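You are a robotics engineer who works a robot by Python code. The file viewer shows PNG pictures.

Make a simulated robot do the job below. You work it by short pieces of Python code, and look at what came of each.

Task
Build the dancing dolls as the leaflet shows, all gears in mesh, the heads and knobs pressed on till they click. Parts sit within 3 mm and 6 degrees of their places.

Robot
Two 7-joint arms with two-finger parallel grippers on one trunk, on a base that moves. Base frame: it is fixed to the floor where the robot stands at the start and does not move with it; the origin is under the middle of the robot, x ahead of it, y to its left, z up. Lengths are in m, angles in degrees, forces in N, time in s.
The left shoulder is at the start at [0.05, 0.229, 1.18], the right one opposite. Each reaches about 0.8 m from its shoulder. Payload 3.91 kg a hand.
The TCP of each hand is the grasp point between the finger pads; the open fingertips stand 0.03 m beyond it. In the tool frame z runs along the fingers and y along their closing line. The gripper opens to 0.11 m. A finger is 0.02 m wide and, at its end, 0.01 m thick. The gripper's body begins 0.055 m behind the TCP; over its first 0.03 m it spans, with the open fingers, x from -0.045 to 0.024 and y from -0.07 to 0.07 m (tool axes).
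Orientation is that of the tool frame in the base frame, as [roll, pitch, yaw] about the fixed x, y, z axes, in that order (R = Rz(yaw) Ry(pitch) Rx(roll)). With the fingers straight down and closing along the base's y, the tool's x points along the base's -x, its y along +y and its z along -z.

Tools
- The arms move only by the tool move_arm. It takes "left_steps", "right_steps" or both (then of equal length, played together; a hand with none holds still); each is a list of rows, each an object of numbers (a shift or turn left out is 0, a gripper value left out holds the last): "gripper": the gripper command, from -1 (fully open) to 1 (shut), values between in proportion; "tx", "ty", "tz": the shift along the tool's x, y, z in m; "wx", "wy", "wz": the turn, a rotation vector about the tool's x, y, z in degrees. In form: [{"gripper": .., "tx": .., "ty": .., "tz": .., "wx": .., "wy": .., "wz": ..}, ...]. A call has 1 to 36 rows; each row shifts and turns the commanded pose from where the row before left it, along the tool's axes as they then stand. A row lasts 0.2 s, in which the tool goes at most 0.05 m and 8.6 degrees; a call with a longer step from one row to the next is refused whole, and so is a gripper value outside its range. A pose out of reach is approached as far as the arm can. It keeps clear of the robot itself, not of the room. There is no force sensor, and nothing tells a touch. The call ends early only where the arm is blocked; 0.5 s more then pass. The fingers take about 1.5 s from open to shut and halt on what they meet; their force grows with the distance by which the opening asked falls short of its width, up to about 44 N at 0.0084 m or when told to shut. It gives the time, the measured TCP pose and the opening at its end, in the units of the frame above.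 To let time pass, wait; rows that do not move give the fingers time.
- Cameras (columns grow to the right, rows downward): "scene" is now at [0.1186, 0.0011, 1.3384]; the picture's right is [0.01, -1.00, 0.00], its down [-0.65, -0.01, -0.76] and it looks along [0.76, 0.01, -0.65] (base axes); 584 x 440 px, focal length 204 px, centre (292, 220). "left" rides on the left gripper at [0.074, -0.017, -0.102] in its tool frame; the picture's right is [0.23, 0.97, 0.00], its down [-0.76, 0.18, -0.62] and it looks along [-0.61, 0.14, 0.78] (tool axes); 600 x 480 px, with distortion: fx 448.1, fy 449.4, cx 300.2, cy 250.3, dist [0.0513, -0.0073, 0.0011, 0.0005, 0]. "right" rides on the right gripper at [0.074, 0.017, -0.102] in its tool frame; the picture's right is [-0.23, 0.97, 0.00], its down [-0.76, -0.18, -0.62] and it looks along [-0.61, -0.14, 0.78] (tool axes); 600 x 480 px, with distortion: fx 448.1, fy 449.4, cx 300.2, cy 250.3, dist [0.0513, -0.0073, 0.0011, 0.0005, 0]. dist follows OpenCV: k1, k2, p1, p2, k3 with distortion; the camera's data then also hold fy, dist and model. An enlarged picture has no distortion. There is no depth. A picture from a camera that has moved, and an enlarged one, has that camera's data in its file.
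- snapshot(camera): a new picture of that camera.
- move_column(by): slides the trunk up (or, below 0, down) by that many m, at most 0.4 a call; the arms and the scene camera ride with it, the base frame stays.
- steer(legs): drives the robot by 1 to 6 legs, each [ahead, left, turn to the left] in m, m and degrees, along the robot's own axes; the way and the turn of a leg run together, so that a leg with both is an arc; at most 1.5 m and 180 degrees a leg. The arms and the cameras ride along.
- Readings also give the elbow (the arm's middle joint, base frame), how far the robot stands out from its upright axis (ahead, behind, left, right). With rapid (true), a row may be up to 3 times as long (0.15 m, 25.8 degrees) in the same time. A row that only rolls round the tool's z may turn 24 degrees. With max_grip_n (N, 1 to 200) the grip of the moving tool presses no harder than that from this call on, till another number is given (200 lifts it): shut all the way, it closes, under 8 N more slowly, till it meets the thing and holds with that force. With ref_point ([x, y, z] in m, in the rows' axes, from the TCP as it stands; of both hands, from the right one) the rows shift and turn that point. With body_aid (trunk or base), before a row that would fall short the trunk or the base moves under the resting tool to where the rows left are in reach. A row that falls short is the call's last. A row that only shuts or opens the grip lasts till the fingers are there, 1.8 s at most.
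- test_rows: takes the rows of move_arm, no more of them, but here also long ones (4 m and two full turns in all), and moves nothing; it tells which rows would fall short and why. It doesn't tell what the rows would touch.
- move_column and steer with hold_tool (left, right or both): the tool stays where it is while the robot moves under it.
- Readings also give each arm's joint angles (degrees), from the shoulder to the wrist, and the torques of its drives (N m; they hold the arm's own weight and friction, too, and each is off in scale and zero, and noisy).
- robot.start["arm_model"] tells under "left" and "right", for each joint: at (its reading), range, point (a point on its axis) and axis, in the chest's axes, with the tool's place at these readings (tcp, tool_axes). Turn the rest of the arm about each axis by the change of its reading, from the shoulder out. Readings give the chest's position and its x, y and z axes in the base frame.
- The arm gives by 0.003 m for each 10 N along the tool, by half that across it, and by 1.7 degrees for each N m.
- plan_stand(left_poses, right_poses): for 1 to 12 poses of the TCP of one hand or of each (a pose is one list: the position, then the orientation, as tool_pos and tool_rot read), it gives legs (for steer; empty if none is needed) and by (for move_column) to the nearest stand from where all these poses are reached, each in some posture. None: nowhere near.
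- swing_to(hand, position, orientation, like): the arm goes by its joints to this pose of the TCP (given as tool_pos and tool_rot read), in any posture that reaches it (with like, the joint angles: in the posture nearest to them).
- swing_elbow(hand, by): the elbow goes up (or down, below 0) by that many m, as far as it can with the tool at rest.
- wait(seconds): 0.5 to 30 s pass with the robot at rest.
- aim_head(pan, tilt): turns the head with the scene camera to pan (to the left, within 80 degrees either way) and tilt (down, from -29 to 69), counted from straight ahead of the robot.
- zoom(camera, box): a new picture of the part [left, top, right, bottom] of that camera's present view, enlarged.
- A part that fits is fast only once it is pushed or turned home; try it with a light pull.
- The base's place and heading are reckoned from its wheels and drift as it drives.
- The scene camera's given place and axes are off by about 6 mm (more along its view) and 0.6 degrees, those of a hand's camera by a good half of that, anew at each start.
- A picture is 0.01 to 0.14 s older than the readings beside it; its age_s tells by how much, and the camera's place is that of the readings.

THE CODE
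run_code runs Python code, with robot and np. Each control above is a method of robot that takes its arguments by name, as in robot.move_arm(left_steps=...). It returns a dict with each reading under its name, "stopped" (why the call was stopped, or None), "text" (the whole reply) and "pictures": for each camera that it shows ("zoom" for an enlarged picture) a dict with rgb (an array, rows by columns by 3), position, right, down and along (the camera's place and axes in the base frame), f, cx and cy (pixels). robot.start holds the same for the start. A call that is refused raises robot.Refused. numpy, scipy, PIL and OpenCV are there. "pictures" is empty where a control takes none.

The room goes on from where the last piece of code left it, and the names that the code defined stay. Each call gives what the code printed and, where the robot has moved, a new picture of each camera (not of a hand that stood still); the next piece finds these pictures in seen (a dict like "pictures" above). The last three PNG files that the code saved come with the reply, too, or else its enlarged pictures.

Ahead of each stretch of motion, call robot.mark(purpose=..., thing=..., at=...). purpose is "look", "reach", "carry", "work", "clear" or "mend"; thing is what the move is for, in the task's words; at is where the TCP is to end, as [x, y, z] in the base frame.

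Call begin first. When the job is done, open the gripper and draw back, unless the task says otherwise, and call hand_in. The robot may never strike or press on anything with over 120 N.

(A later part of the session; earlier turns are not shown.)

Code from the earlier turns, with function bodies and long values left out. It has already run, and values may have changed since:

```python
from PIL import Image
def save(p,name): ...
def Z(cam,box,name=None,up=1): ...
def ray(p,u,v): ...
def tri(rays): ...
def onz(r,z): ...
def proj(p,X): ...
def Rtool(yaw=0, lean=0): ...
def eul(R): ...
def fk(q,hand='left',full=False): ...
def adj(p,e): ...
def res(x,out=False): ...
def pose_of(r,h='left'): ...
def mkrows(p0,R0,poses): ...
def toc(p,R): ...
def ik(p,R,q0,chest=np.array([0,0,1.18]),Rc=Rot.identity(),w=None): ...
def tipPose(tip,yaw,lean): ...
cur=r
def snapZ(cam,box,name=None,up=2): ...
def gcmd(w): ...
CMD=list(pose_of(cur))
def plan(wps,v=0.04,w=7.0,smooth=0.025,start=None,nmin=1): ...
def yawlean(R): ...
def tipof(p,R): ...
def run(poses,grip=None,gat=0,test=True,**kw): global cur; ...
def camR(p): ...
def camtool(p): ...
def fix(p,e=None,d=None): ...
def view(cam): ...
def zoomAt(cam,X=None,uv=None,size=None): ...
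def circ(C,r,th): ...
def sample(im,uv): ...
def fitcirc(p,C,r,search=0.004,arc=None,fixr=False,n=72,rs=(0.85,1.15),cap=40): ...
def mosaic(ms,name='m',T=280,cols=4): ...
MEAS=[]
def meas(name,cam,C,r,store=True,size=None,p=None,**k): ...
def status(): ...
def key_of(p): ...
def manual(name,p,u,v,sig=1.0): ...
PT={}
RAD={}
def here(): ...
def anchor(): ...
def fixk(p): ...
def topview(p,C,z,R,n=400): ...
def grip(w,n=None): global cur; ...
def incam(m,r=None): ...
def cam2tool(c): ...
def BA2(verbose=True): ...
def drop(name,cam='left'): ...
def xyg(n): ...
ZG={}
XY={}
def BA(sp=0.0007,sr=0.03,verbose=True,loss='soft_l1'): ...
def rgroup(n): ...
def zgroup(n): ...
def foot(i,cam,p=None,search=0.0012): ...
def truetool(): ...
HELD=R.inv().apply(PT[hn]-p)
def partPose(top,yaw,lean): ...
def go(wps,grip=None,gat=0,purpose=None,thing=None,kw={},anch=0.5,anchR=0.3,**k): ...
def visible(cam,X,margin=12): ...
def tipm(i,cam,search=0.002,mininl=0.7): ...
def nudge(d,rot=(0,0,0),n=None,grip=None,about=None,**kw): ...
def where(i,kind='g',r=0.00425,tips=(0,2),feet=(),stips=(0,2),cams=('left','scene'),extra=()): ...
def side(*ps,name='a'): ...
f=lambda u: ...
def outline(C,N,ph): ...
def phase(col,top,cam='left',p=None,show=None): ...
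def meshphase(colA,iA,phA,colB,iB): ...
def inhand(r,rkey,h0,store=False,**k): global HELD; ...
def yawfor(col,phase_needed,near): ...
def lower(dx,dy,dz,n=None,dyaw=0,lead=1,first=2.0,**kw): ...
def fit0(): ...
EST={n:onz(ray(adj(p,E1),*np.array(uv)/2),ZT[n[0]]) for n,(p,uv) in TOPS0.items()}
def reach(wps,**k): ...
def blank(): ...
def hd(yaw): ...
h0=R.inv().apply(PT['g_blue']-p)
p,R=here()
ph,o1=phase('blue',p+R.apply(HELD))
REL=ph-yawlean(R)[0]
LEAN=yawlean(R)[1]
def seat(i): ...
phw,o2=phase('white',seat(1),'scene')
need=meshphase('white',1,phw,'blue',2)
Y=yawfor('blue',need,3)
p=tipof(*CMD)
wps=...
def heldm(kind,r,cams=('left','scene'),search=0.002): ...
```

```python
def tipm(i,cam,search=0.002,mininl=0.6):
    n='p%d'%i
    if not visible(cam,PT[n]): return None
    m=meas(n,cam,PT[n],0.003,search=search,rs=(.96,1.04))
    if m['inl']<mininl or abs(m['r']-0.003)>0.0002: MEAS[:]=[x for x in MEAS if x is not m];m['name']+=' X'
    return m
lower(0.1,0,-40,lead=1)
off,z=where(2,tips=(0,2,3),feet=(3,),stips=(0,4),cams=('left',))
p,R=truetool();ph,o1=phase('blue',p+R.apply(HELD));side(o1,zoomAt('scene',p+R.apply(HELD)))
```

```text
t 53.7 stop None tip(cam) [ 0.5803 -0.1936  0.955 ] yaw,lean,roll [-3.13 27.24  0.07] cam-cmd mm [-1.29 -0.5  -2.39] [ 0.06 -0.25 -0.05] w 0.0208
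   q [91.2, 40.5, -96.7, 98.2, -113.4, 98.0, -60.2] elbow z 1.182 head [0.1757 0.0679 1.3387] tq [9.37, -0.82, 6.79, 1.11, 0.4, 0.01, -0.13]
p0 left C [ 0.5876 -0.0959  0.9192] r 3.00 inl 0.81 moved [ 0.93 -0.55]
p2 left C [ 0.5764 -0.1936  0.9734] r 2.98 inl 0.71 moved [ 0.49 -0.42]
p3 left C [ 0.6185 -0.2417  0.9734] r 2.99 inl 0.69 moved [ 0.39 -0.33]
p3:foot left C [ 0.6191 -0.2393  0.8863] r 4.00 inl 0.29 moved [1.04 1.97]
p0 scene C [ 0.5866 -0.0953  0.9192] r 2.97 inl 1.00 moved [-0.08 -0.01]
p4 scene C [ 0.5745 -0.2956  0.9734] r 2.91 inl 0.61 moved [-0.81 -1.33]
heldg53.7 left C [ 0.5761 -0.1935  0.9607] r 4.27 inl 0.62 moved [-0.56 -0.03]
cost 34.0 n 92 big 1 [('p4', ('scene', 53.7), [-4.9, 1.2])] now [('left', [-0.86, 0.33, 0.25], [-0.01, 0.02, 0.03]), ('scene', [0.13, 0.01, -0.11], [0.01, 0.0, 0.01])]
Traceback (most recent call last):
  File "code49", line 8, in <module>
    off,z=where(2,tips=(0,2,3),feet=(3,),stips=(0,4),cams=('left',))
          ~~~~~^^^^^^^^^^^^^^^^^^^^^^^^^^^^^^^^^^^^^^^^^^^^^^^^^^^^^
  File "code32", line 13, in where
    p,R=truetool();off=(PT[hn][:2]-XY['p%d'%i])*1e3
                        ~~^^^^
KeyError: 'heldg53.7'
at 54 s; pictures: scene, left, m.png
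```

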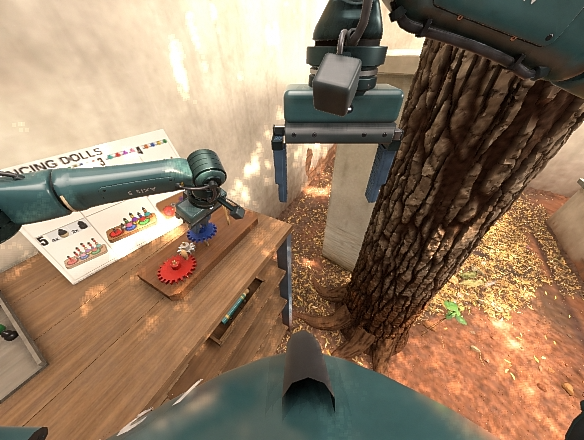

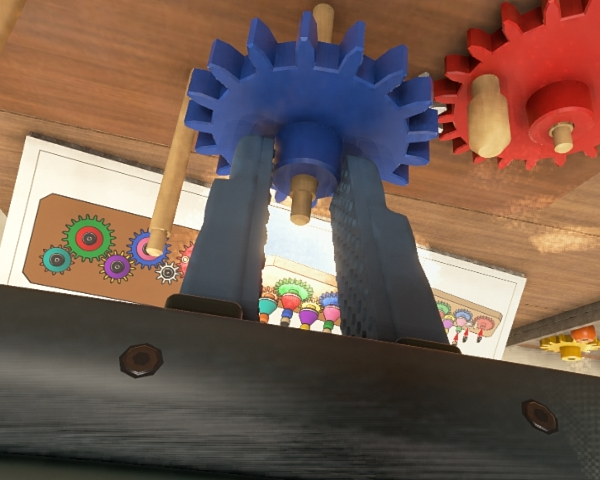

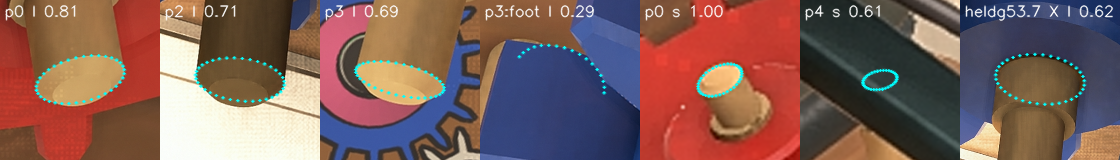

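```python
drop('p4','scene');BA(verbose=False)
p,R=truetool();top=p+R.apply(HELD);print(top,seat(2))
lower(0,0,(seat(2)[2]+0.0006-top[2])*1e3,first=3)
def after(i,name='a'):
    p,R=here();top=p+R.apply(HELD);print('top now',top,'seat',seat(i))
    side(zoomAt('left',top,size=300),zoomAt('scene',top),name=name)
after(2)
```

```text
cost 29.9 n 91 big 0 [] now [('left', [-0.86, 0.32, 0.24], [-0.01, 0.02, 0.03]), ('scene', [0.01, 0.0, 0.02], [-0.0, -0.0, 0.0])]
[ 0.5758 -0.1931  0.9609] [ 0.576  -0.1932  0.9101]
t 55.9 stop None tip(cam) [ 0.5799 -0.1934  0.9059] yaw,lean,roll [-3.21 26.96 -0.  ] cam-cmd mm [-1.56 -0.21 -1.27] [-0.    0.04 -0.13] w 0.0208
   q [86.3, 39.9, -99.0, 96.7, -117.5, 93.2, -58.3] elbow z 1.1639 head [0.1755 0.0678 1.3387] tq [9.29, -0.4, 6.4, 0.74, 0.29, 0.3, -0.15]
top now [ 0.5763 -0.1932  0.9115] seat [ 0.576  -0.1932  0.9101]
at 56 s; pictures: scene, left, a.png
```

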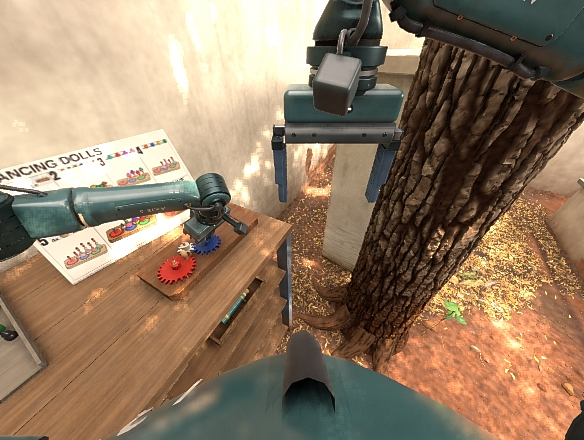

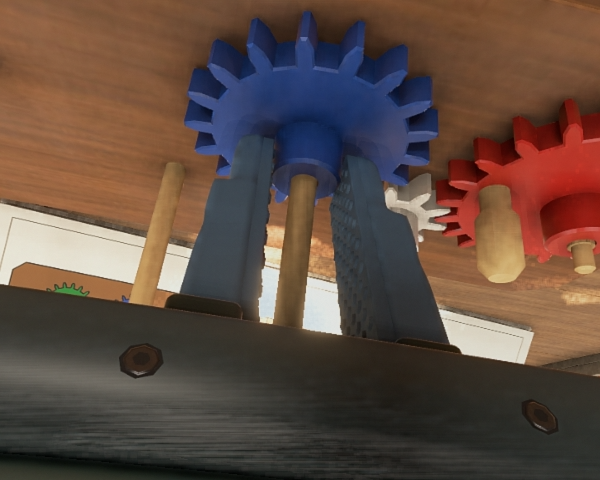

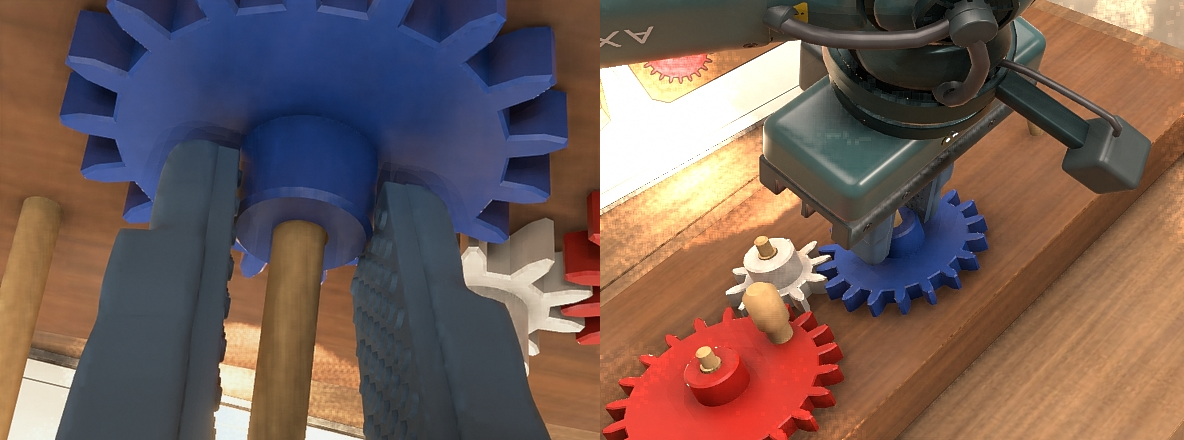

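```python
def leave(thing,w,zup=0.99):
    p=tipof(*CMD);robot.mark(purpose='clear',thing=thing,at=[float(p[0]),float(p[1]),float(zup+.03)]);grip(w)
    y,l,_=yawlean(CMD[1]);return [tipPose([p[0],p[1],zup],y,l),tipPose([p[0],p[1]+0.012,zup+0.02],y,l)]
G=EST['g_yellow'];L=10
wps=leave('blue gear',0.034)+[tipPose([0.68,0.08,1.015],0,15),tipPose([0.90,0.19,0.975],8,L),tipPose([G[0],G[1],0.93],8,L)]
print(reach(wps+[tipPose([G[0]+.003,G[1],0.882],8,L)]))
go(wps,purpose='reach',thing='yellow gear',w=8,v=0.045,smooth=0.02)
m=meas('g_yellow','left',G,0.00425,search=0.006);BA(verbose=False);print(PT['g_yellow'])
ph,o1=phase('yellow',PT['g_yellow']);phb,o2=phase('blue',seat(2),'scene');side(o1,o2)
```

```text
t 56.5 stop None tip(cam) [ 0.5806 -0.1925  0.9057] yaw,lean,roll [-3.17 27.03 -0.03] cam-cmd mm [-0.8   0.64 -1.45] [-0.04 -0.03 -0.09] w 0.0342
   q [86.2, 39.9, -99.0, 97.0, -117.5, 93.2, -58.2] elbow z 1.1613 head [0.1753 0.068  1.3387] tq [10.47, 0.29, 7.08, -0.15, -0.29, 0.33, -0.16]
every row is in reach
t 60.6 stop None tip(cam) [0.9742 0.1916 0.9313] yaw,lean,roll [ 7.66 10.03 -0.04] cam-cmd mm [ 0.05 -3.39  1.3 ] [-0.03 -0.04 -0.34] w 0.0342
   q [88.3, 83.1, -96.3, 42.8, -89.9, 76.0, -146.2] elbow z 1.1781 head [0.1753 0.068  1.3385] tq [5.52, 0.5, 4.79, -0.75, -0.14, -0.08, -0.12]
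g_yellow left C [0.9731 0.1944 0.8901] r 4.28 inl 1.00 moved [-1.01 -0.55]
cost 29.9 n 92 big 0 [] now [('left', [0.0, -0.0, -0.01], [-0.0, 0.0, -0.0])]
[0.973  0.1944 0.8903]
phase yellow left 0.64 score 56.3 / 10.1
phase blue scene 11.17 score 50.9 / 16.7
at 61 s; pictures: scene, left, a.png
```

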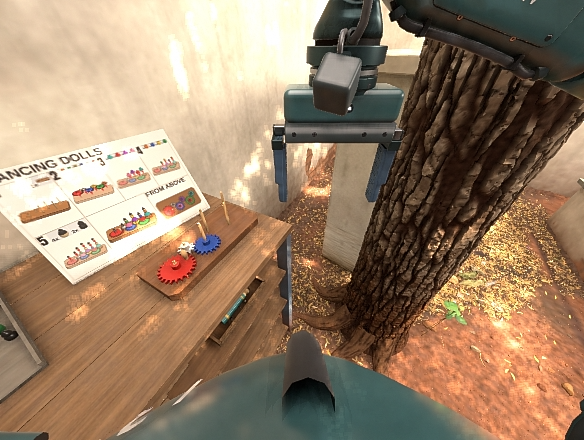

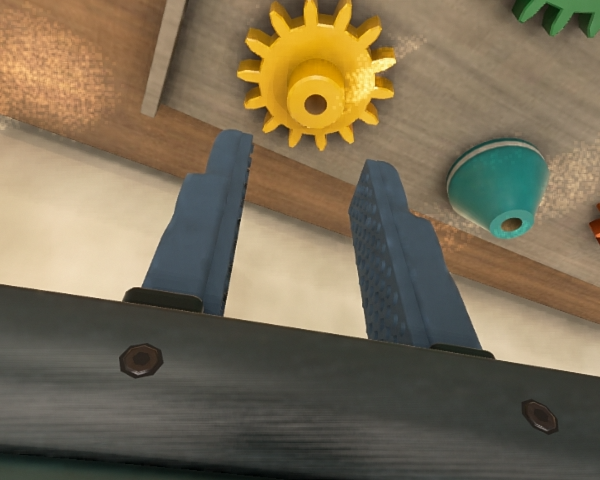

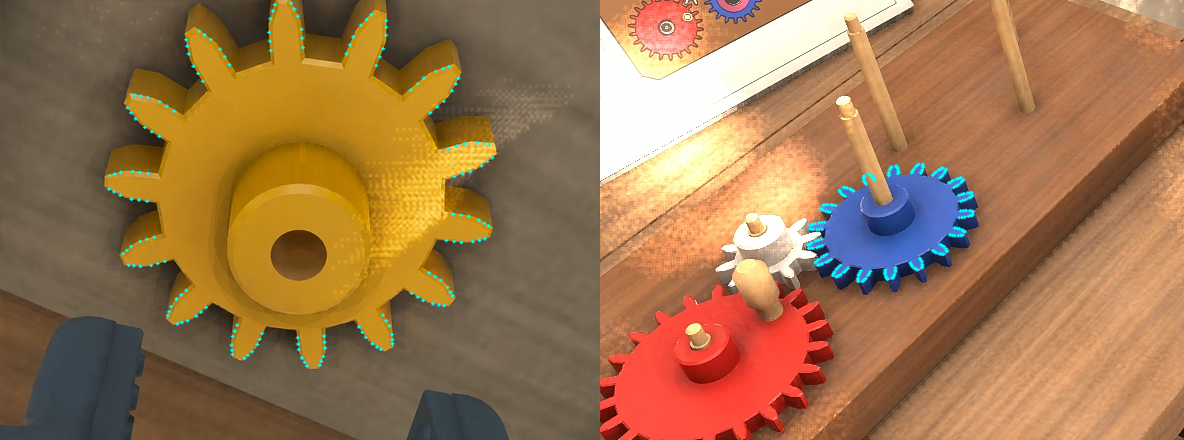

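```python
m2=meas('s_teal','left',EST['s_teal'],0.00425,search=0.005);BA(verbose=False)
tz=zoomAt('left',PT['s_teal']-[0,0,0.02],size=150);Image.fromarray(tz['rgb']).resize((900,720),Image.LANCZOS).save('b.png')
def pickgear(col,yaw,L,ztip=0.8825,fw=0.001,anch=0.6):
    global REL,LEAN
    n='g_'+col;G=PT[n];go([tipPose(np.r_[G[:2],ztip]+fw*hd(yaw),yaw,L)],v=0.02,anch=anch,purpose='reach',thing=col+' gear')
    m=meas(n,'left',PT[n],0.00425,search=0.003);BA(verbose=False)
    p,R=truetool();h0=R.inv().apply(PT[n]-p);print('before',h0)
    assert abs(h0[1])<0.004 and abs(h0[0])<0.005 and 0.018<h0[2]<0.0245
    grip(0,18);inhand(0.00425,'bore_g',h0)
    p,R=here();ph,o1=phase(col,p+R.apply(HELD));REL=ph-yawlean(R)[0];LEAN=yawlean(R)[1];side(o1)
pickgear('yellow',8,10)
need=meshphase('blue',2,phb,'yellow',3);Y=yawfor('yellow',need,-15);print('need',need,'yaw',Y)
```

```text
s_teal left C [0.9902 0.2941 0.9   ] r 4.39 inl 1.00 moved [-1.4 -0.5]
cost 29.9 n 93 big 0 [] now [('left', [0.0, 0.0, -0.01], [-0.0, 0.0, -0.0])]
t 61.8 stop None tip(cam) [0.9749 0.196  0.8829] yaw,lean,roll [ 8.08 10.09  0.04] cam-cmd mm [0.92 1.44 0.41] [ 0.05 -0.08  0.08] w 0.0342
   q [79.5, 81.3, -98.6, 40.1, -81.9, 68.1, -147.1] elbow z 1.1627 head [0.1753 0.068  1.3385] tq [5.06, 1.51, 4.45, -2.26, 0.0, -0.01, -0.18]
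g_yellow left C [0.9738 0.1945 0.8903] r 4.29 inl 0.99 moved [0.88 0.1 ]
cost 30.1 n 94 big 0 [] now [('left', [-0.3, -0.0, -0.24], [-0.0, 0.0, 0.0])]
before [ 0.0001 -0.0014  0.0222]
t 62.8 stop None tip(cam) [0.975  0.1959 0.8827] yaw,lean,roll [ 8.09 10.08  0.03] cam-cmd mm [1.02 1.33 0.2 ] [ 0.04 -0.08  0.09] w 0.021
   q [79.4, 81.3, -98.5, 40.0, -81.9, 68.0, -147.2] elbow z 1.1627 head [0.1753 0.0679 1.3385] tq [5.14, 1.89, 4.43, -2.0, -0.06, -0.01, -0.13]
held left C [0.9737 0.1957 0.8904] r 4.29 inl 1.00 moved [-0.03  1.37]
in hand by size [ 0.0002 -0.0001  0.0219] by height [-0.     -0.      0.0222]
phase yellow left 0.21 score 39.2 / 7.3
need 15.39773012183624 yaw -2.441353512316585
at 63 s; pictures: scene, left, b.png, a.png
```

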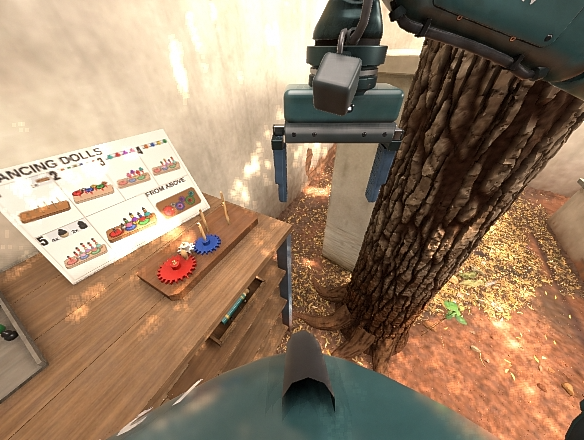

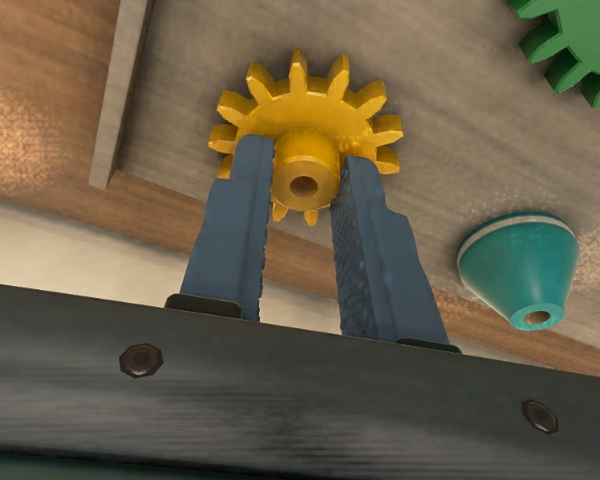

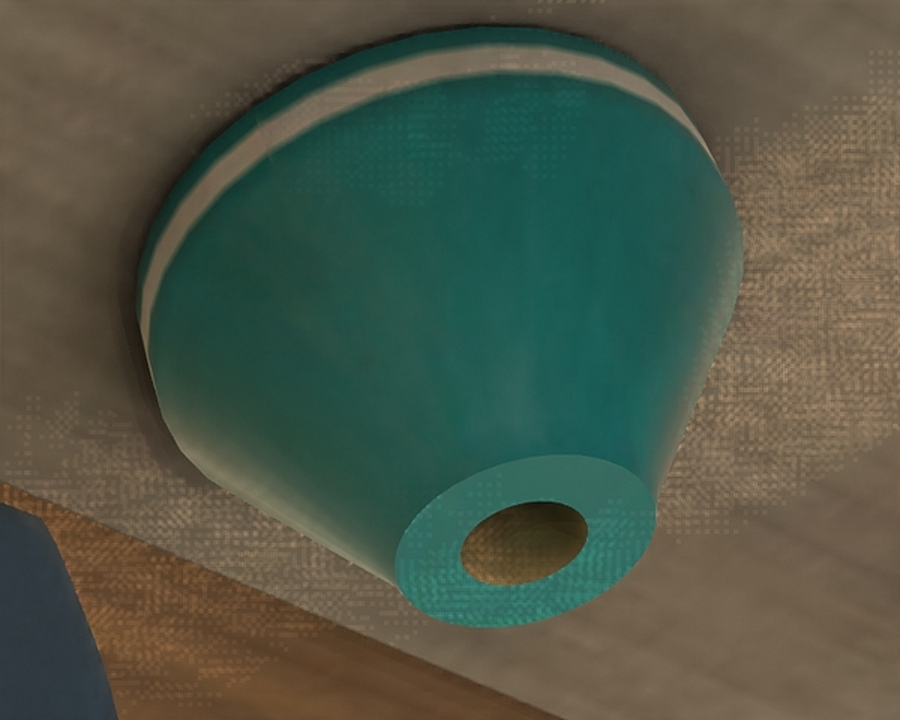

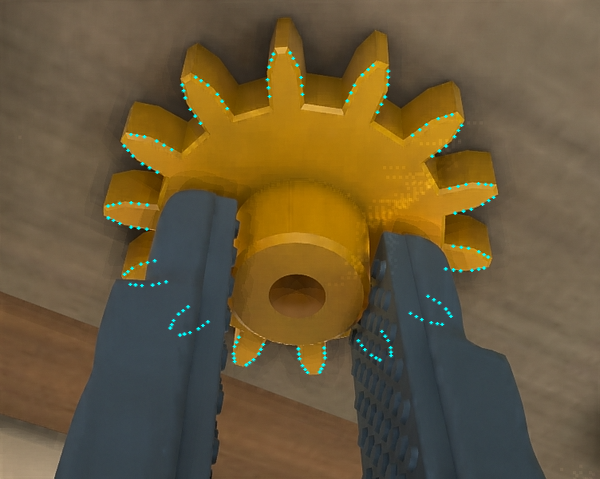

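```python
meas('s_teal','left',PT['s_teal'],0.0044,search=0.004);BA(verbose=False);print(PT['s_teal'],RAD)
p=tipof(*CMD)
wps=[tipPose([p[0]-0.008,p[1],0.945],8,10),tipPose([0.78,0.15,1.0],5,10),tipPose([0.64,-0.04,1.02],0,10),tipPose([0.62,-0.18,1.018],Y,10),partPose(np.r_[XY['p3'],1.012],Y,10)]
print(reach(wps+[partPose(seat(3),Y,10)]))
go(wps,purpose='carry',thing='yellow gear',w=8,v=0.045,smooth=0.03)
off,z=where(3,tips=(0,1,2,4,5),feet=(),stips=(0,1))
```

```text
s_teal left C [0.9897 0.2924 0.9015] r 4.33 inl 1.00 moved [ 0.22 -0.37]
cost 30.3 n 95 big 0 [] now [('left', [-0.27, 0.08, 0.01], [0.0, 0.0, 0.0])]
[0.9899 0.2931 0.9011] {'bore_g': 0.004275052977852784, 'bore_s': 0.004353149018862993, 'tip': 0.00299205035139728, 'bun': 0.002979108697213786}
every row is in reach
t 66.9 stop None tip(cam) [ 0.6165 -0.2416  0.9997] yaw,lean,roll [-2.51 10.19  0.14] cam-cmd mm [-3.09 -0.28 -4.54] [ 0.13 -0.19 -0.07] w 0.0208
   q [95.0, 37.2, -91.4, 72.7, -96.9, 94.4, -81.8] elbow z 1.2029 head [0.1753 0.068  1.338 ] tq [11.22, -0.62, 6.83, -0.7, -0.2, 0.05, -0.17]
p1 left C [ 0.6147 -0.1527  0.9193] r 2.98 inl 0.94 moved [-0.18  0.14]
p2 left C [ 0.5759 -0.193   0.9734] r 2.99 inl 0.93 moved [-0.12  0.13]
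p5 left C [ 0.621  -0.3382  0.9734] r 2.99 inl 1.00 moved [-0.44  0.4 ]
p0 scene C [ 0.5867 -0.0953  0.9193] r 3.01 inl 1.00 moved [-0.    0.08]
p1 scene C [ 0.6149 -0.1527  0.9193] r 2.99 inl 0.81 moved [-0.04  0.16]
heldg66.9 left C [ 0.615  -0.2416  1.0075] r 4.28 inl 1.00 moved [-0.07  0.  ]
heldg66.9 scene C [ 0.6155 -0.2419  1.0075] r 4.18 inl 0.79 moved [ 0.4 -0.3]
cost 30.9 n 102 big 0 [] now [('left', [0.05, -0.16, 0.13], [-0.0, -0.0, 0.0]), ('scene', [-0.02, -0.04, 0.01], [-0.0, -0.0, -0.01])]
top [ 0.615  -0.2418  1.0077] in tool [ 0.0002 -0.      0.022 ] OFFSET mm [-3.05 -0.44]
at 67 s; pictures: scene, left, m.png
```

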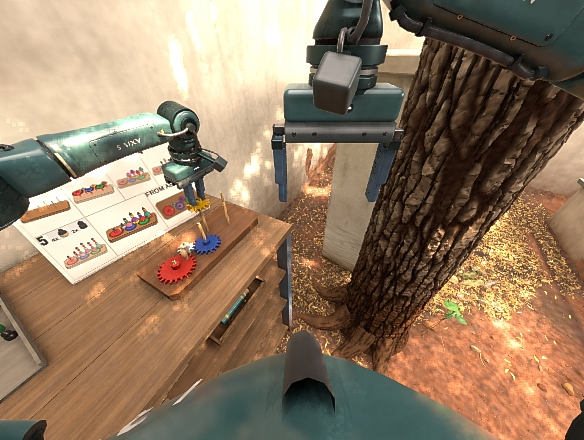

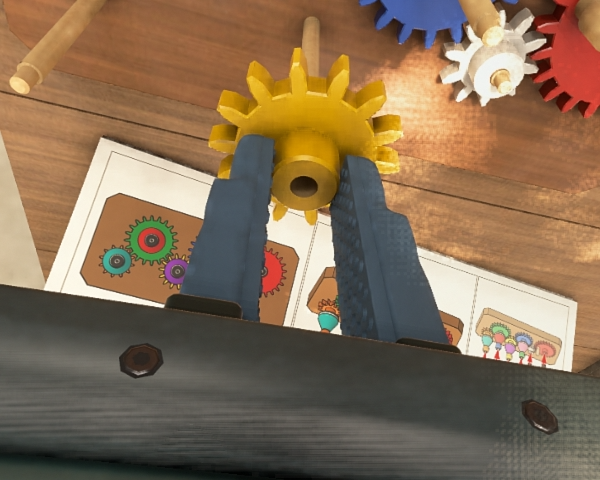

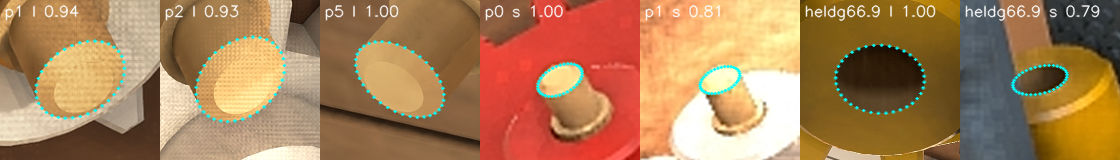

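```python
lower(2.1,0.3,-10)
off,z=where(3,tips=(1,2,4,5),feet=(),stips=(0,1))
p,R=truetool();ph,o1=phase('yellow',p+R.apply(HELD));print('need',need)
```

```text
t 67.7 stop None tip(cam) [ 0.6197 -0.2407  0.9906] yaw,lean,roll [-2.47 10.17  0.  ] cam-cmd mm [-2.03  0.47 -3.6 ] [-0.01 -0.17 -0.03] w 0.0208
   q [94.2, 37.7, -91.6, 72.8, -97.3, 93.5, -82.1] elbow z 1.1962 head [0.1754 0.0679 1.338 ] tq [11.42, -0.75, 6.7, -0.18, -0.23, 0.09, -0.12]
p1 left C [ 0.6138 -0.1534  0.9193] r 2.97 inl 0.97 moved [-1.02 -0.59]
p2 left C [ 0.5751 -0.1936  0.9734] r 2.97 inl 0.93 moved [-0.88 -0.46]
p0 scene C [ 0.5867 -0.0954  0.9193] r 3.01 inl 1.00 moved [-0.04 -0.03]
p1 scene C [ 0.6146 -0.1529  0.9193] r 2.84 inl 0.76 moved [-0.22 -0.04]
heldg67.7 left C [ 0.6182 -0.2406  0.9984] r 4.28 inl 1.00 moved [-0.07  0.  ]
heldg67.7 scene C [ 0.6198 -0.2415  0.9984] r 4.07 inl 0.86 moved [ 1.55 -0.89]
cost 33.5 n 108 big 0 [] now [('left', [0.48, 0.05, 0.79], [0.01, -0.01, -0.0]), ('scene', [0.02, 0.02, 0.02], [-0.0, -0.0, 0.0])]
top [ 0.6186 -0.2406  0.9993] in tool [ 0.0002 -0.0001  0.022 ] OFFSET mm [0.58 0.76]
phase yellow left 15.21 score 26.4 / 6.7
need 15.39773012183624
at 68 s; pictures: scene, left, m.png
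```

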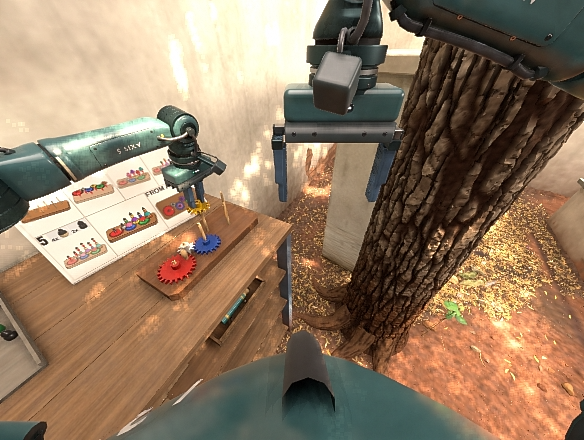

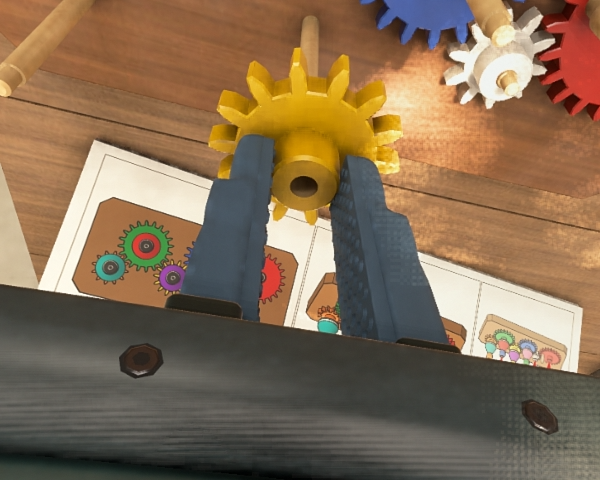

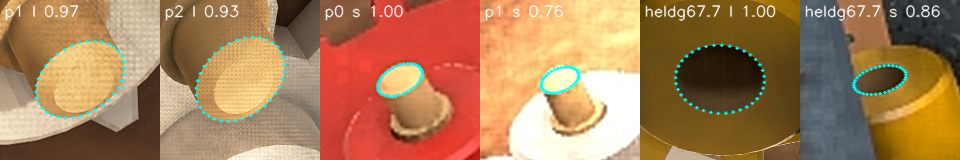

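```python
lower(-0.6,-0.7,(seat(3)[2]+0.0005-z)*1e3)
after(3)
```

```text
t 70.9 stop None tip(cam) [ 0.6194 -0.2406  0.9031] yaw,lean,roll [-2.52 10.16 -0.19] cam-cmd mm [-1.76  1.3  -2.41] [-0.19 -0.15 -0.08] w 0.0207
   q [85.8, 37.3, -94.0, 72.2, -101.4, 84.2, -80.5] elbow z 1.1599 head [0.1752 0.0676 1.338 ] tq [9.99, 0.96, 5.23, 0.07, 0.1, 0.69, -0.14]
top now [ 0.6179 -0.2406  0.9108] seat [ 0.618  -0.2413  0.91  ]
at 71 s; pictures: scene, left, a.png
```

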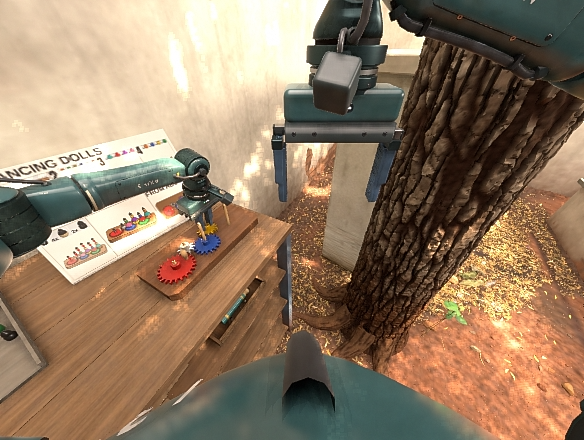

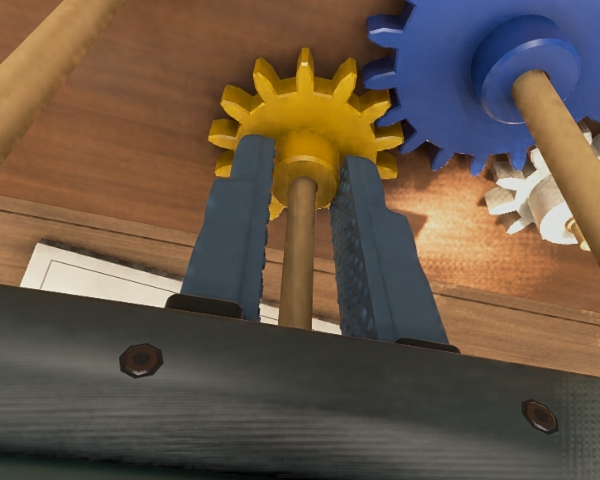

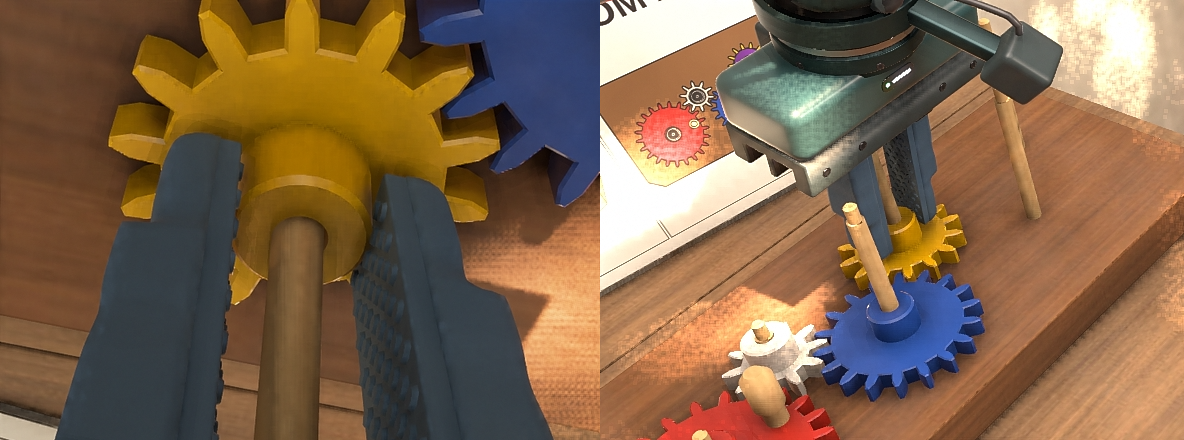

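```python
G=PT['g_green']
wps=leave('yellow gear',0.034)+[tipPose([0.66,0.03,1.015],3,5),tipPose([0.83,0.23,0.975],8,0),tipPose([G[0],G[1],0.935],8,0)]
print(reach(wps+[tipPose([G[0]+.003,G[1],0.882],8,0)]))
go(wps,purpose='reach',thing='green gear',w=8,v=0.045,smooth=0.02)
m=meas('g_green','left',G,0.00425,search=0.005);m2=meas('s_purple','left',PT['s_purple'],0.00435,search=0.004) if visible('left',PT['s_purple']) else None
ms=[tipm(i,'scene',0.001) for i in range(6)];BA(verbose=False);print(PT['g_green'])
phy,o2=phase('yellow',seat(3),'scene');phb,o3=phase('blue',seat(2),'scene');print('yellow wants',meshphase('blue',2,phb,'yellow',3))
side(o2,name='b')
pickgear('green',8,0,ztip=0.882,fw=0)
need=meshphase('yellow',3,phy,'green',4);Y=yawfor('green',need,-25);print('need',need,'yaw',Y)
```

```text
t 71.6 stop None tip(cam) [ 0.6215 -0.2398  0.9029] yaw,lean,roll [-2.59  9.89  0.37] cam-cmd mm [ 0.49  1.85 -2.57] [ 0.37  0.1  -0.15] w 0.0337
   q [85.7, 37.3, -94.0, 71.9, -101.1, 84.5, -81.0] elbow z 1.1585 head [0.1753 0.0679 1.338 ] tq [11.81, -0.29, 6.69, -0.54, -0.12, 0.18, -0.16]
every row is in reach
t 75.7 stop None tip(cam) [0.8818 0.2592 0.9354] yaw,lean,roll [8.17 0.12 0.07] cam-cmd mm [-1.92 -0.43  0.37] [ 0.09 -0.11  0.17] w 0.0337
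   q [93.4, 103.1, -96.5, 67.7, -89.6, 86.6, -141.5] elbow z 1.174 head [0.1753 0.0679 1.3372] tq [2.1, -0.52, 6.7, -0.13, -0.05, 0.03, -0.12]
g_green left C [0.8821 0.2586 0.8904] r 4.28 inl 1.00 moved [-1.54 -1.04]
s_purple left C [0.8839 0.3749 0.901 ] r 4.36 inl 1.00 moved [-1.   -1.28]
p0 scene C [ 0.5868 -0.0955  0.9192] r 3.02 inl 1.00 moved [ 0.12 -0.08]
p1 scene C [ 0.6149 -0.1529  0.9192] r 2.99 inl 0.81 moved [ 0.08 -0.02]
p2 scene C [ 0.5761 -0.1932  0.9733] r 3.05 inl 0.99 moved [ 0.14 -0.1 ]
p3 scene C [ 0.618  -0.2414  0.9733] r 3.07 inl 0.83 moved [-0.05 -0.05]
p4 scene C [ 0.5752 -0.2942  0.9733] r 2.96 inl 0.94 moved [ 0.07 -0.09]
p5 scene C [ 0.6213 -0.3386  0.9733] r 2.89 inl 0.86 moved [ 0.21 -0.15]
cost 36.7 n 116 big 0 [] now [('left', [1.02, 0.73, -0.13], [0.0, -0.01, 0.0]), ('scene', [-0.01, 0.01, -0.02], [0.0, 0.0, 0.0])]
[0.8831 0.2594 0.8903]
phase yellow scene 11.57 score 47.9 / 16.8
phase blue scene 12.0 score 52.4 / 17.9
yellow wants 14.171526717690988
t 77.0 stop None tip(cam) [0.8833 0.2598 0.8832] yaw,lean,roll [8.13 0.13 0.04] cam-cmd mm [0.15 0.44 1.18] [ 0.06 -0.12  0.13] w 0.0337
   q [89.9, 101.4, -105.0, 65.9, -83.8, 76.1, -142.3] elbow z 1.1732 head [0.1753 0.0679 1.3372] tq [2.41, 0.12, 6.38, -1.45, 0.03, 0.1, -0.18]
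g_green left C [0.8837 0.2582 0.8903] r 4.28 inl 1.00 moved [ 0.61 -1.12]
cost 37.9 n 117 big 0 [] now [('left', [-0.34, 0.79, -0.13], [0.0, 0.0, 0.0])]
before [-0.0001 -0.0016  0.0227]
t 78.1 stop None tip(cam) [0.8835 0.2602 0.8833] yaw,lean,roll [8.11 0.15 0.02] cam-cmd mm [0.29 0.77 1.3 ] [ 0.04 -0.14  0.11] w 0.021
   q [89.9, 101.5, -105.0, 65.9, -83.8, 76.1, -142.4] elbow z 1.1732 head [0.1753 0.0679 1.3372] tq [2.67, 0.15, 6.34, -0.82, 0.03, 0.12, -0.14]
held left C [0.8833 0.2601 0.8906] r 4.27 inl 1.00 moved [-0.46  1.55]
in hand by size [ 0.0001 -0.      0.0228] by height [ 0.0002 -0.      0.0227]
phase green left 9.15 score 27.8 / 5.7
need 15.396220606464567 yaw -21.648209921722245
at 78 s; pictures: scene, left, b.png, a.png
```

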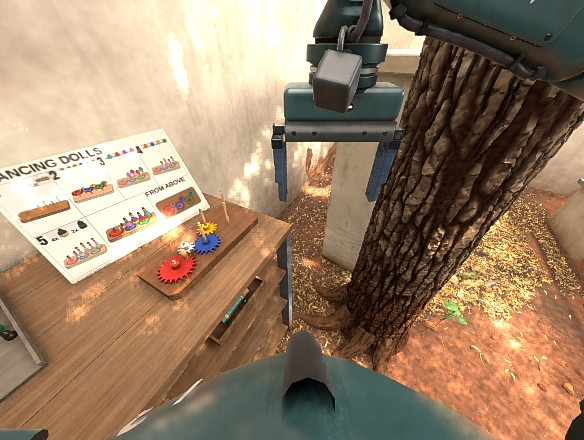

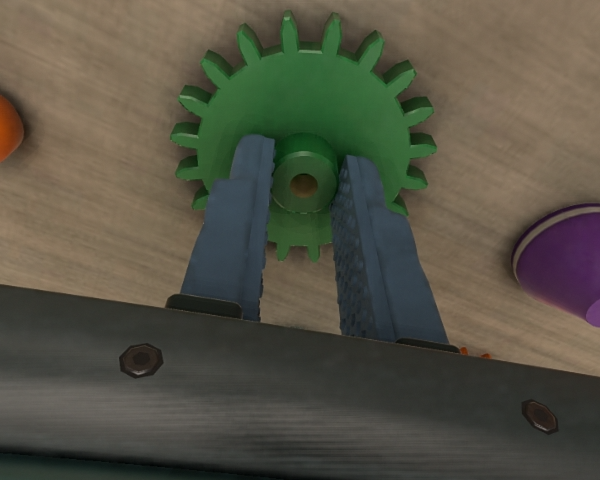

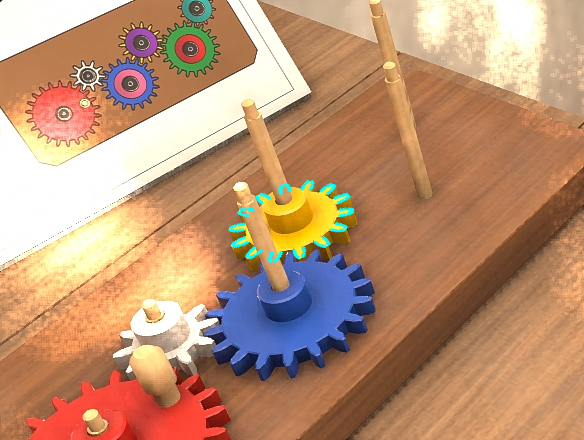

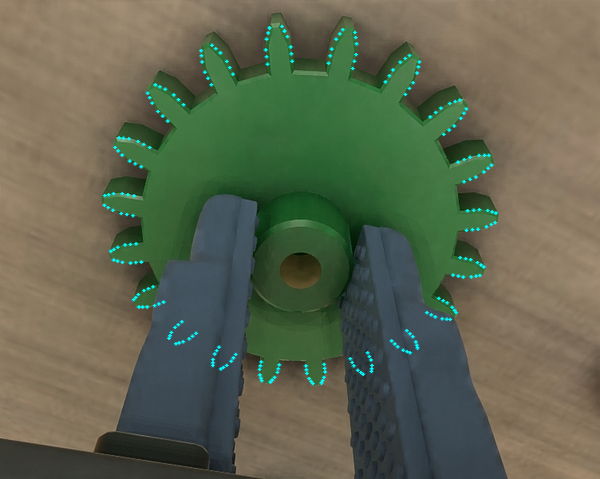

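```python
p=tipof(*CMD)
wps=[tipPose([p[0]-0.004,p[1],0.945],8,0),tipPose([0.72,0.14,1.005],0,0),tipPose([0.60,-0.06,1.025],-12,0),tipPose([0.58,-0.22,1.025],Y,0),partPose(np.r_[XY['p4']+[0.0015,0],1.014],Y,0)]
print(reach(wps+[partPose(seat(4),Y,0)]))
go(wps,purpose='carry',thing='green gear',w=8,v=0.045,smooth=0.03)
off,z=where(4,tips=(1,2,3,5),feet=(5,),stips=(0,2))
```

```text
every row is in reach
t 82.3 stop None tip(cam) [ 0.5759 -0.2946  1.0075] yaw,lean,roll [-21.44  -0.02   0.09] cam-cmd mm [-0.75 -0.57  0.78] [ 0.09 -0.02  0.2 ] w 0.0206
   q [94.3, 24.9, -88.9, 52.7, -88.7, 94.8, -107.9] elbow z 1.2046 head [0.1753 0.0677 1.3393] tq [12.39, 0.02, 5.55, 0.17, -0.02, 0.04, -0.13]
p3 left C [ 0.6175 -0.2414  0.9733] r 2.99 inl 0.76 moved [-0.44 -0.06]
p5 left C [ 0.6206 -0.3391  0.9733] r 2.83 inl 0.10 moved [-0.24 -0.69]
p5:foot left C [ 0.6205 -0.3367  0.8863] r 4.00 inl 0.26 moved [-0.4   1.78]
p0 scene C [ 0.5868 -0.0953  0.9192] r 3.01 inl 1.00 moved [0.09 0.06]
p2 scene C [ 0.576  -0.1931  0.9733] r 3.06 inl 1.00 moved [ 0.11 -0.03]
heldg82.3 left C [ 0.5758 -0.2946  1.0148] r 4.27 inl 1.00 moved [-0.01 -0.  ]
heldg82.3 scene C [ 0.5759 -0.2937  1.0148] r 4.20 inl 1.00 moved [0.07 0.91]
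cost 38.6 n 122 big 0 [] now [('left', [0.48, 0.09, -0.16], [0.0, -0.0, -0.0]), ('scene', [-0.03, -0.02, -0.0], [-0.0, 0.0, -0.0])]
top [ 0.5765 -0.2946  1.0142] in tool [-0.0001  0.      0.0231] OFFSET mm [ 1.55 -0.45]
at 82 s; pictures: scene, left, m.png
```

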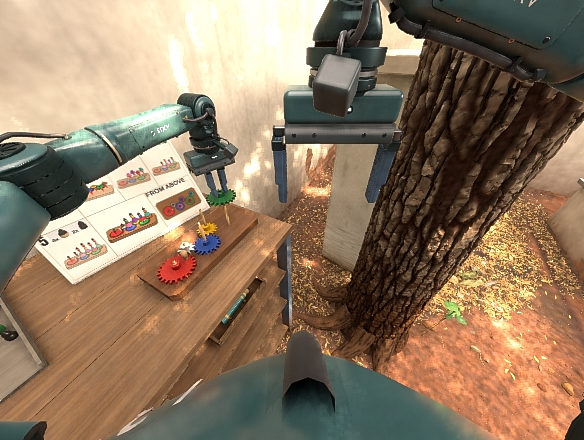

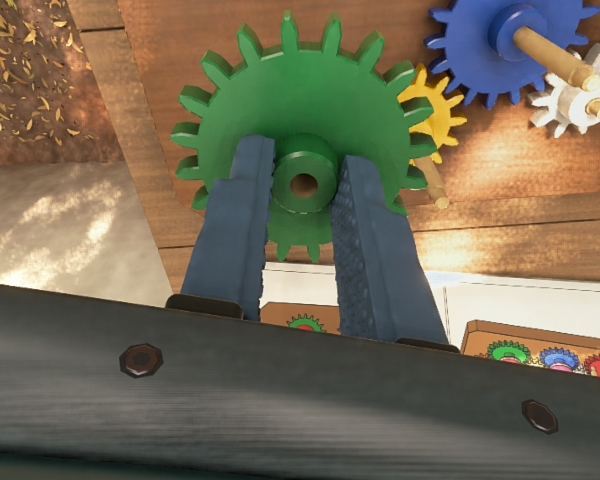

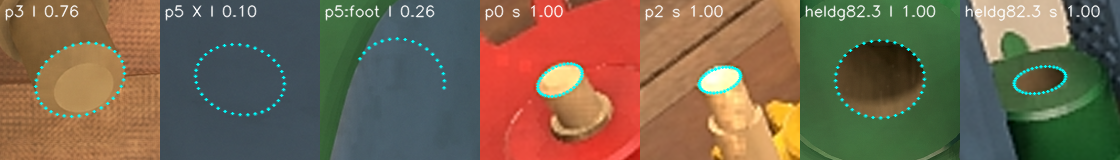

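```python
lower(-1.6,0.45,-19)
off,z=where(4,tips=(1,2,3),feet=(),stips=(0,2))
p,R=truetool();ph,o1=phase('green',p+R.apply(HELD));print('need',need)
```

```text
t 83.3 stop None tip(cam) [ 0.574  -0.2936  0.9867] yaw,lean,roll [-21.39   0.11   0.1 ] cam-cmd mm [-1.13 -0.02 -1.06] [ 0.05 -0.14  0.26] w 0.0206
   q [92.4, 25.7, -89.3, 54.8, -89.5, 92.6, -106.6] elbow z 1.1911 head [0.1756 0.0679 1.3393] tq [12.12, -0.14, 5.93, 0.27, 0.31, 0.2, -0.12]
p3 left C [ 0.6181 -0.2416  0.9733] r 3.00 inl 0.81 moved [ 0.26 -0.25]
p0 scene C [ 0.5867 -0.0952  0.9193] r 3.01 inl 1.00 moved [-0.02  0.08]
p2 scene C [ 0.5758 -0.193   0.9733] r 3.04 inl 0.97 moved [0.01 0.03]
heldg83.3 left C [ 0.5738 -0.2936  0.9939] r 4.28 inl 1.00 moved [-0.02 -0.01]
heldg83.3 scene C [ 0.5733 -0.2926  0.9939] r 4.21 inl 0.99 moved [-0.53  1.06]
cost 39.1 n 127 big 0 [] now [('left', [0.05, 0.3, -0.34], [0.0, 0.0, 0.0]), ('scene', [-0.01, -0.02, 0.02], [-0.0, -0.0, -0.0])]
top [ 0.5739 -0.2933  0.9935] in tool [ 0.0001 -0.      0.0228] OFFSET mm [-1.    0.84]
phase green left 15.6 score 30.7 / 5.5
need 15.396220606464567
at 83 s; pictures: scene, left, m.png
```

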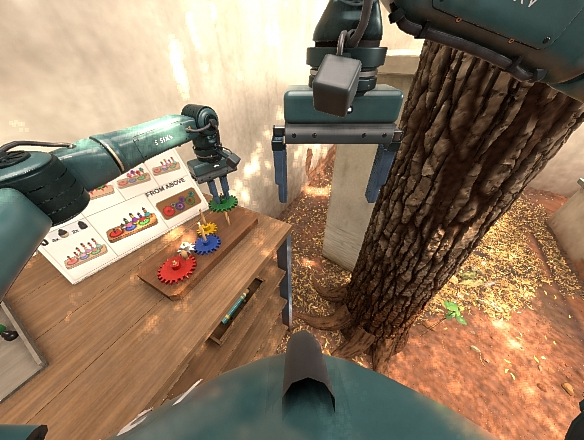

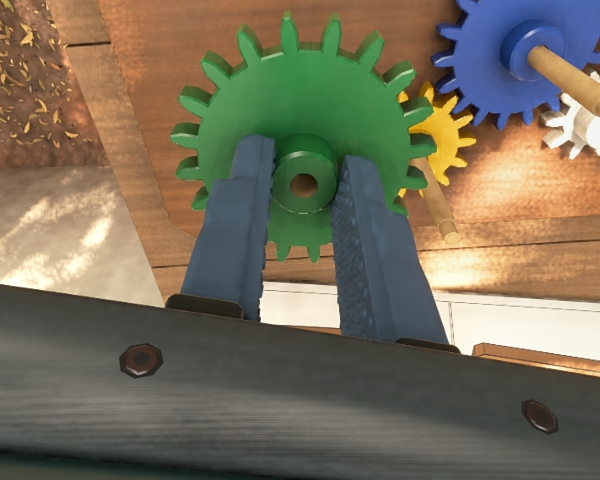

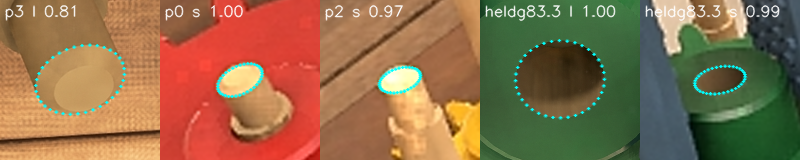

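```python
lower(0.7,-0.6,(seat(4)[2]+0.0125-z)*1e3)
p,R=here();top=p+R.apply(HELD);ph,o1=phase('green',top);print('need',need,top);side(o1,zoomAt('scene',top))
```

```text
t 86.1 stop None tip(cam) [ 0.5749 -0.2945  0.9167] yaw,lean,roll [-21.33   0.35   0.04] cam-cmd mm [-1.05 -0.2  -0.16] [-0.1  -0.34  0.32] w 0.0206
   q [85.9, 25.2, -90.8, 53.8, -91.9, 85.6, -106.9] elbow z 1.163 head [0.1757 0.068  1.3393] tq [10.94, -1.84, 5.54, 1.75, 1.09, 0.2, -0.14]
phase green left 16.2 score 31.9 / 6.5
need 15.396220606464567 [ 0.5747 -0.2945  0.9239]
at 86 s; pictures: scene, left, a.png
```

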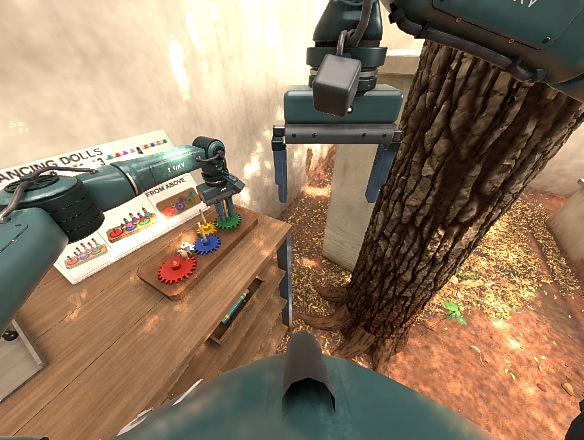

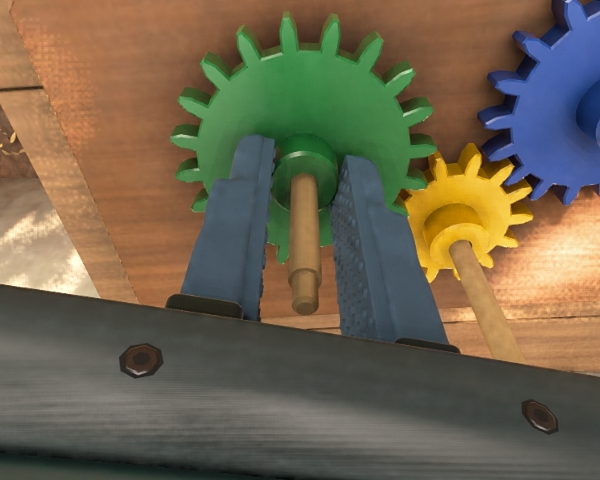

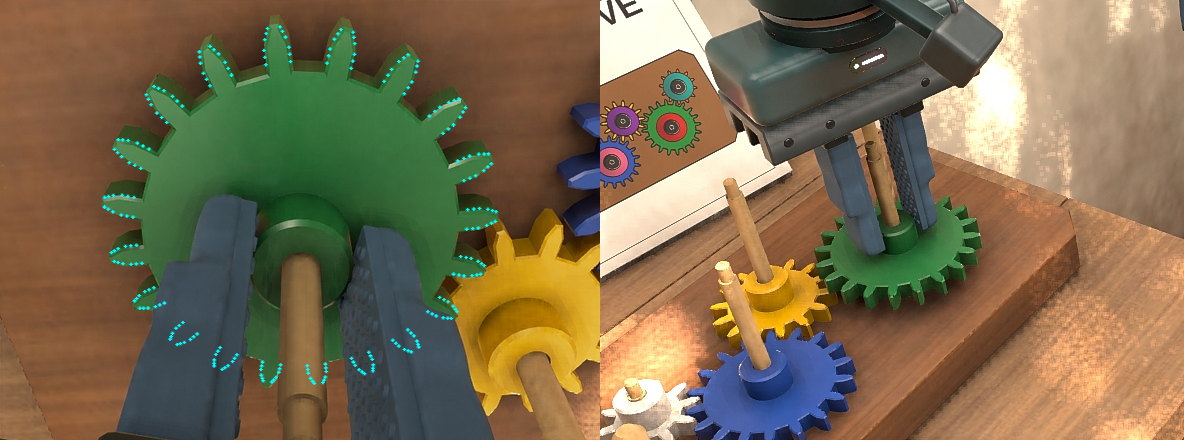

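```python
lower(0.6,0,(seat(4)[2]+0.0004-top[2])*1e3,dyaw=-0.7)
after(4)
```

```text
t 87.1 stop None tip(cam) [ 0.5739 -0.2947  0.9043] yaw,lean,roll [-22.42  -0.11  -0.22] cam-cmd mm [-2.42 -0.35  0.9 ] [-0.16  0.19 -0.07] w 0.0206
   q [84.8, 25.1, -90.9, 53.2, -91.9, 84.5, -108.4] elbow z 1.1555 head [0.1755 0.0678 1.3393] tq [11.33, -0.39, 5.4, 0.86, 0.62, 0.31, -0.16]
top now [ 0.5737 -0.2946  0.9116] seat [ 0.5749 -0.2942  0.9101]
at 87 s; pictures: scene, left, a.png
```

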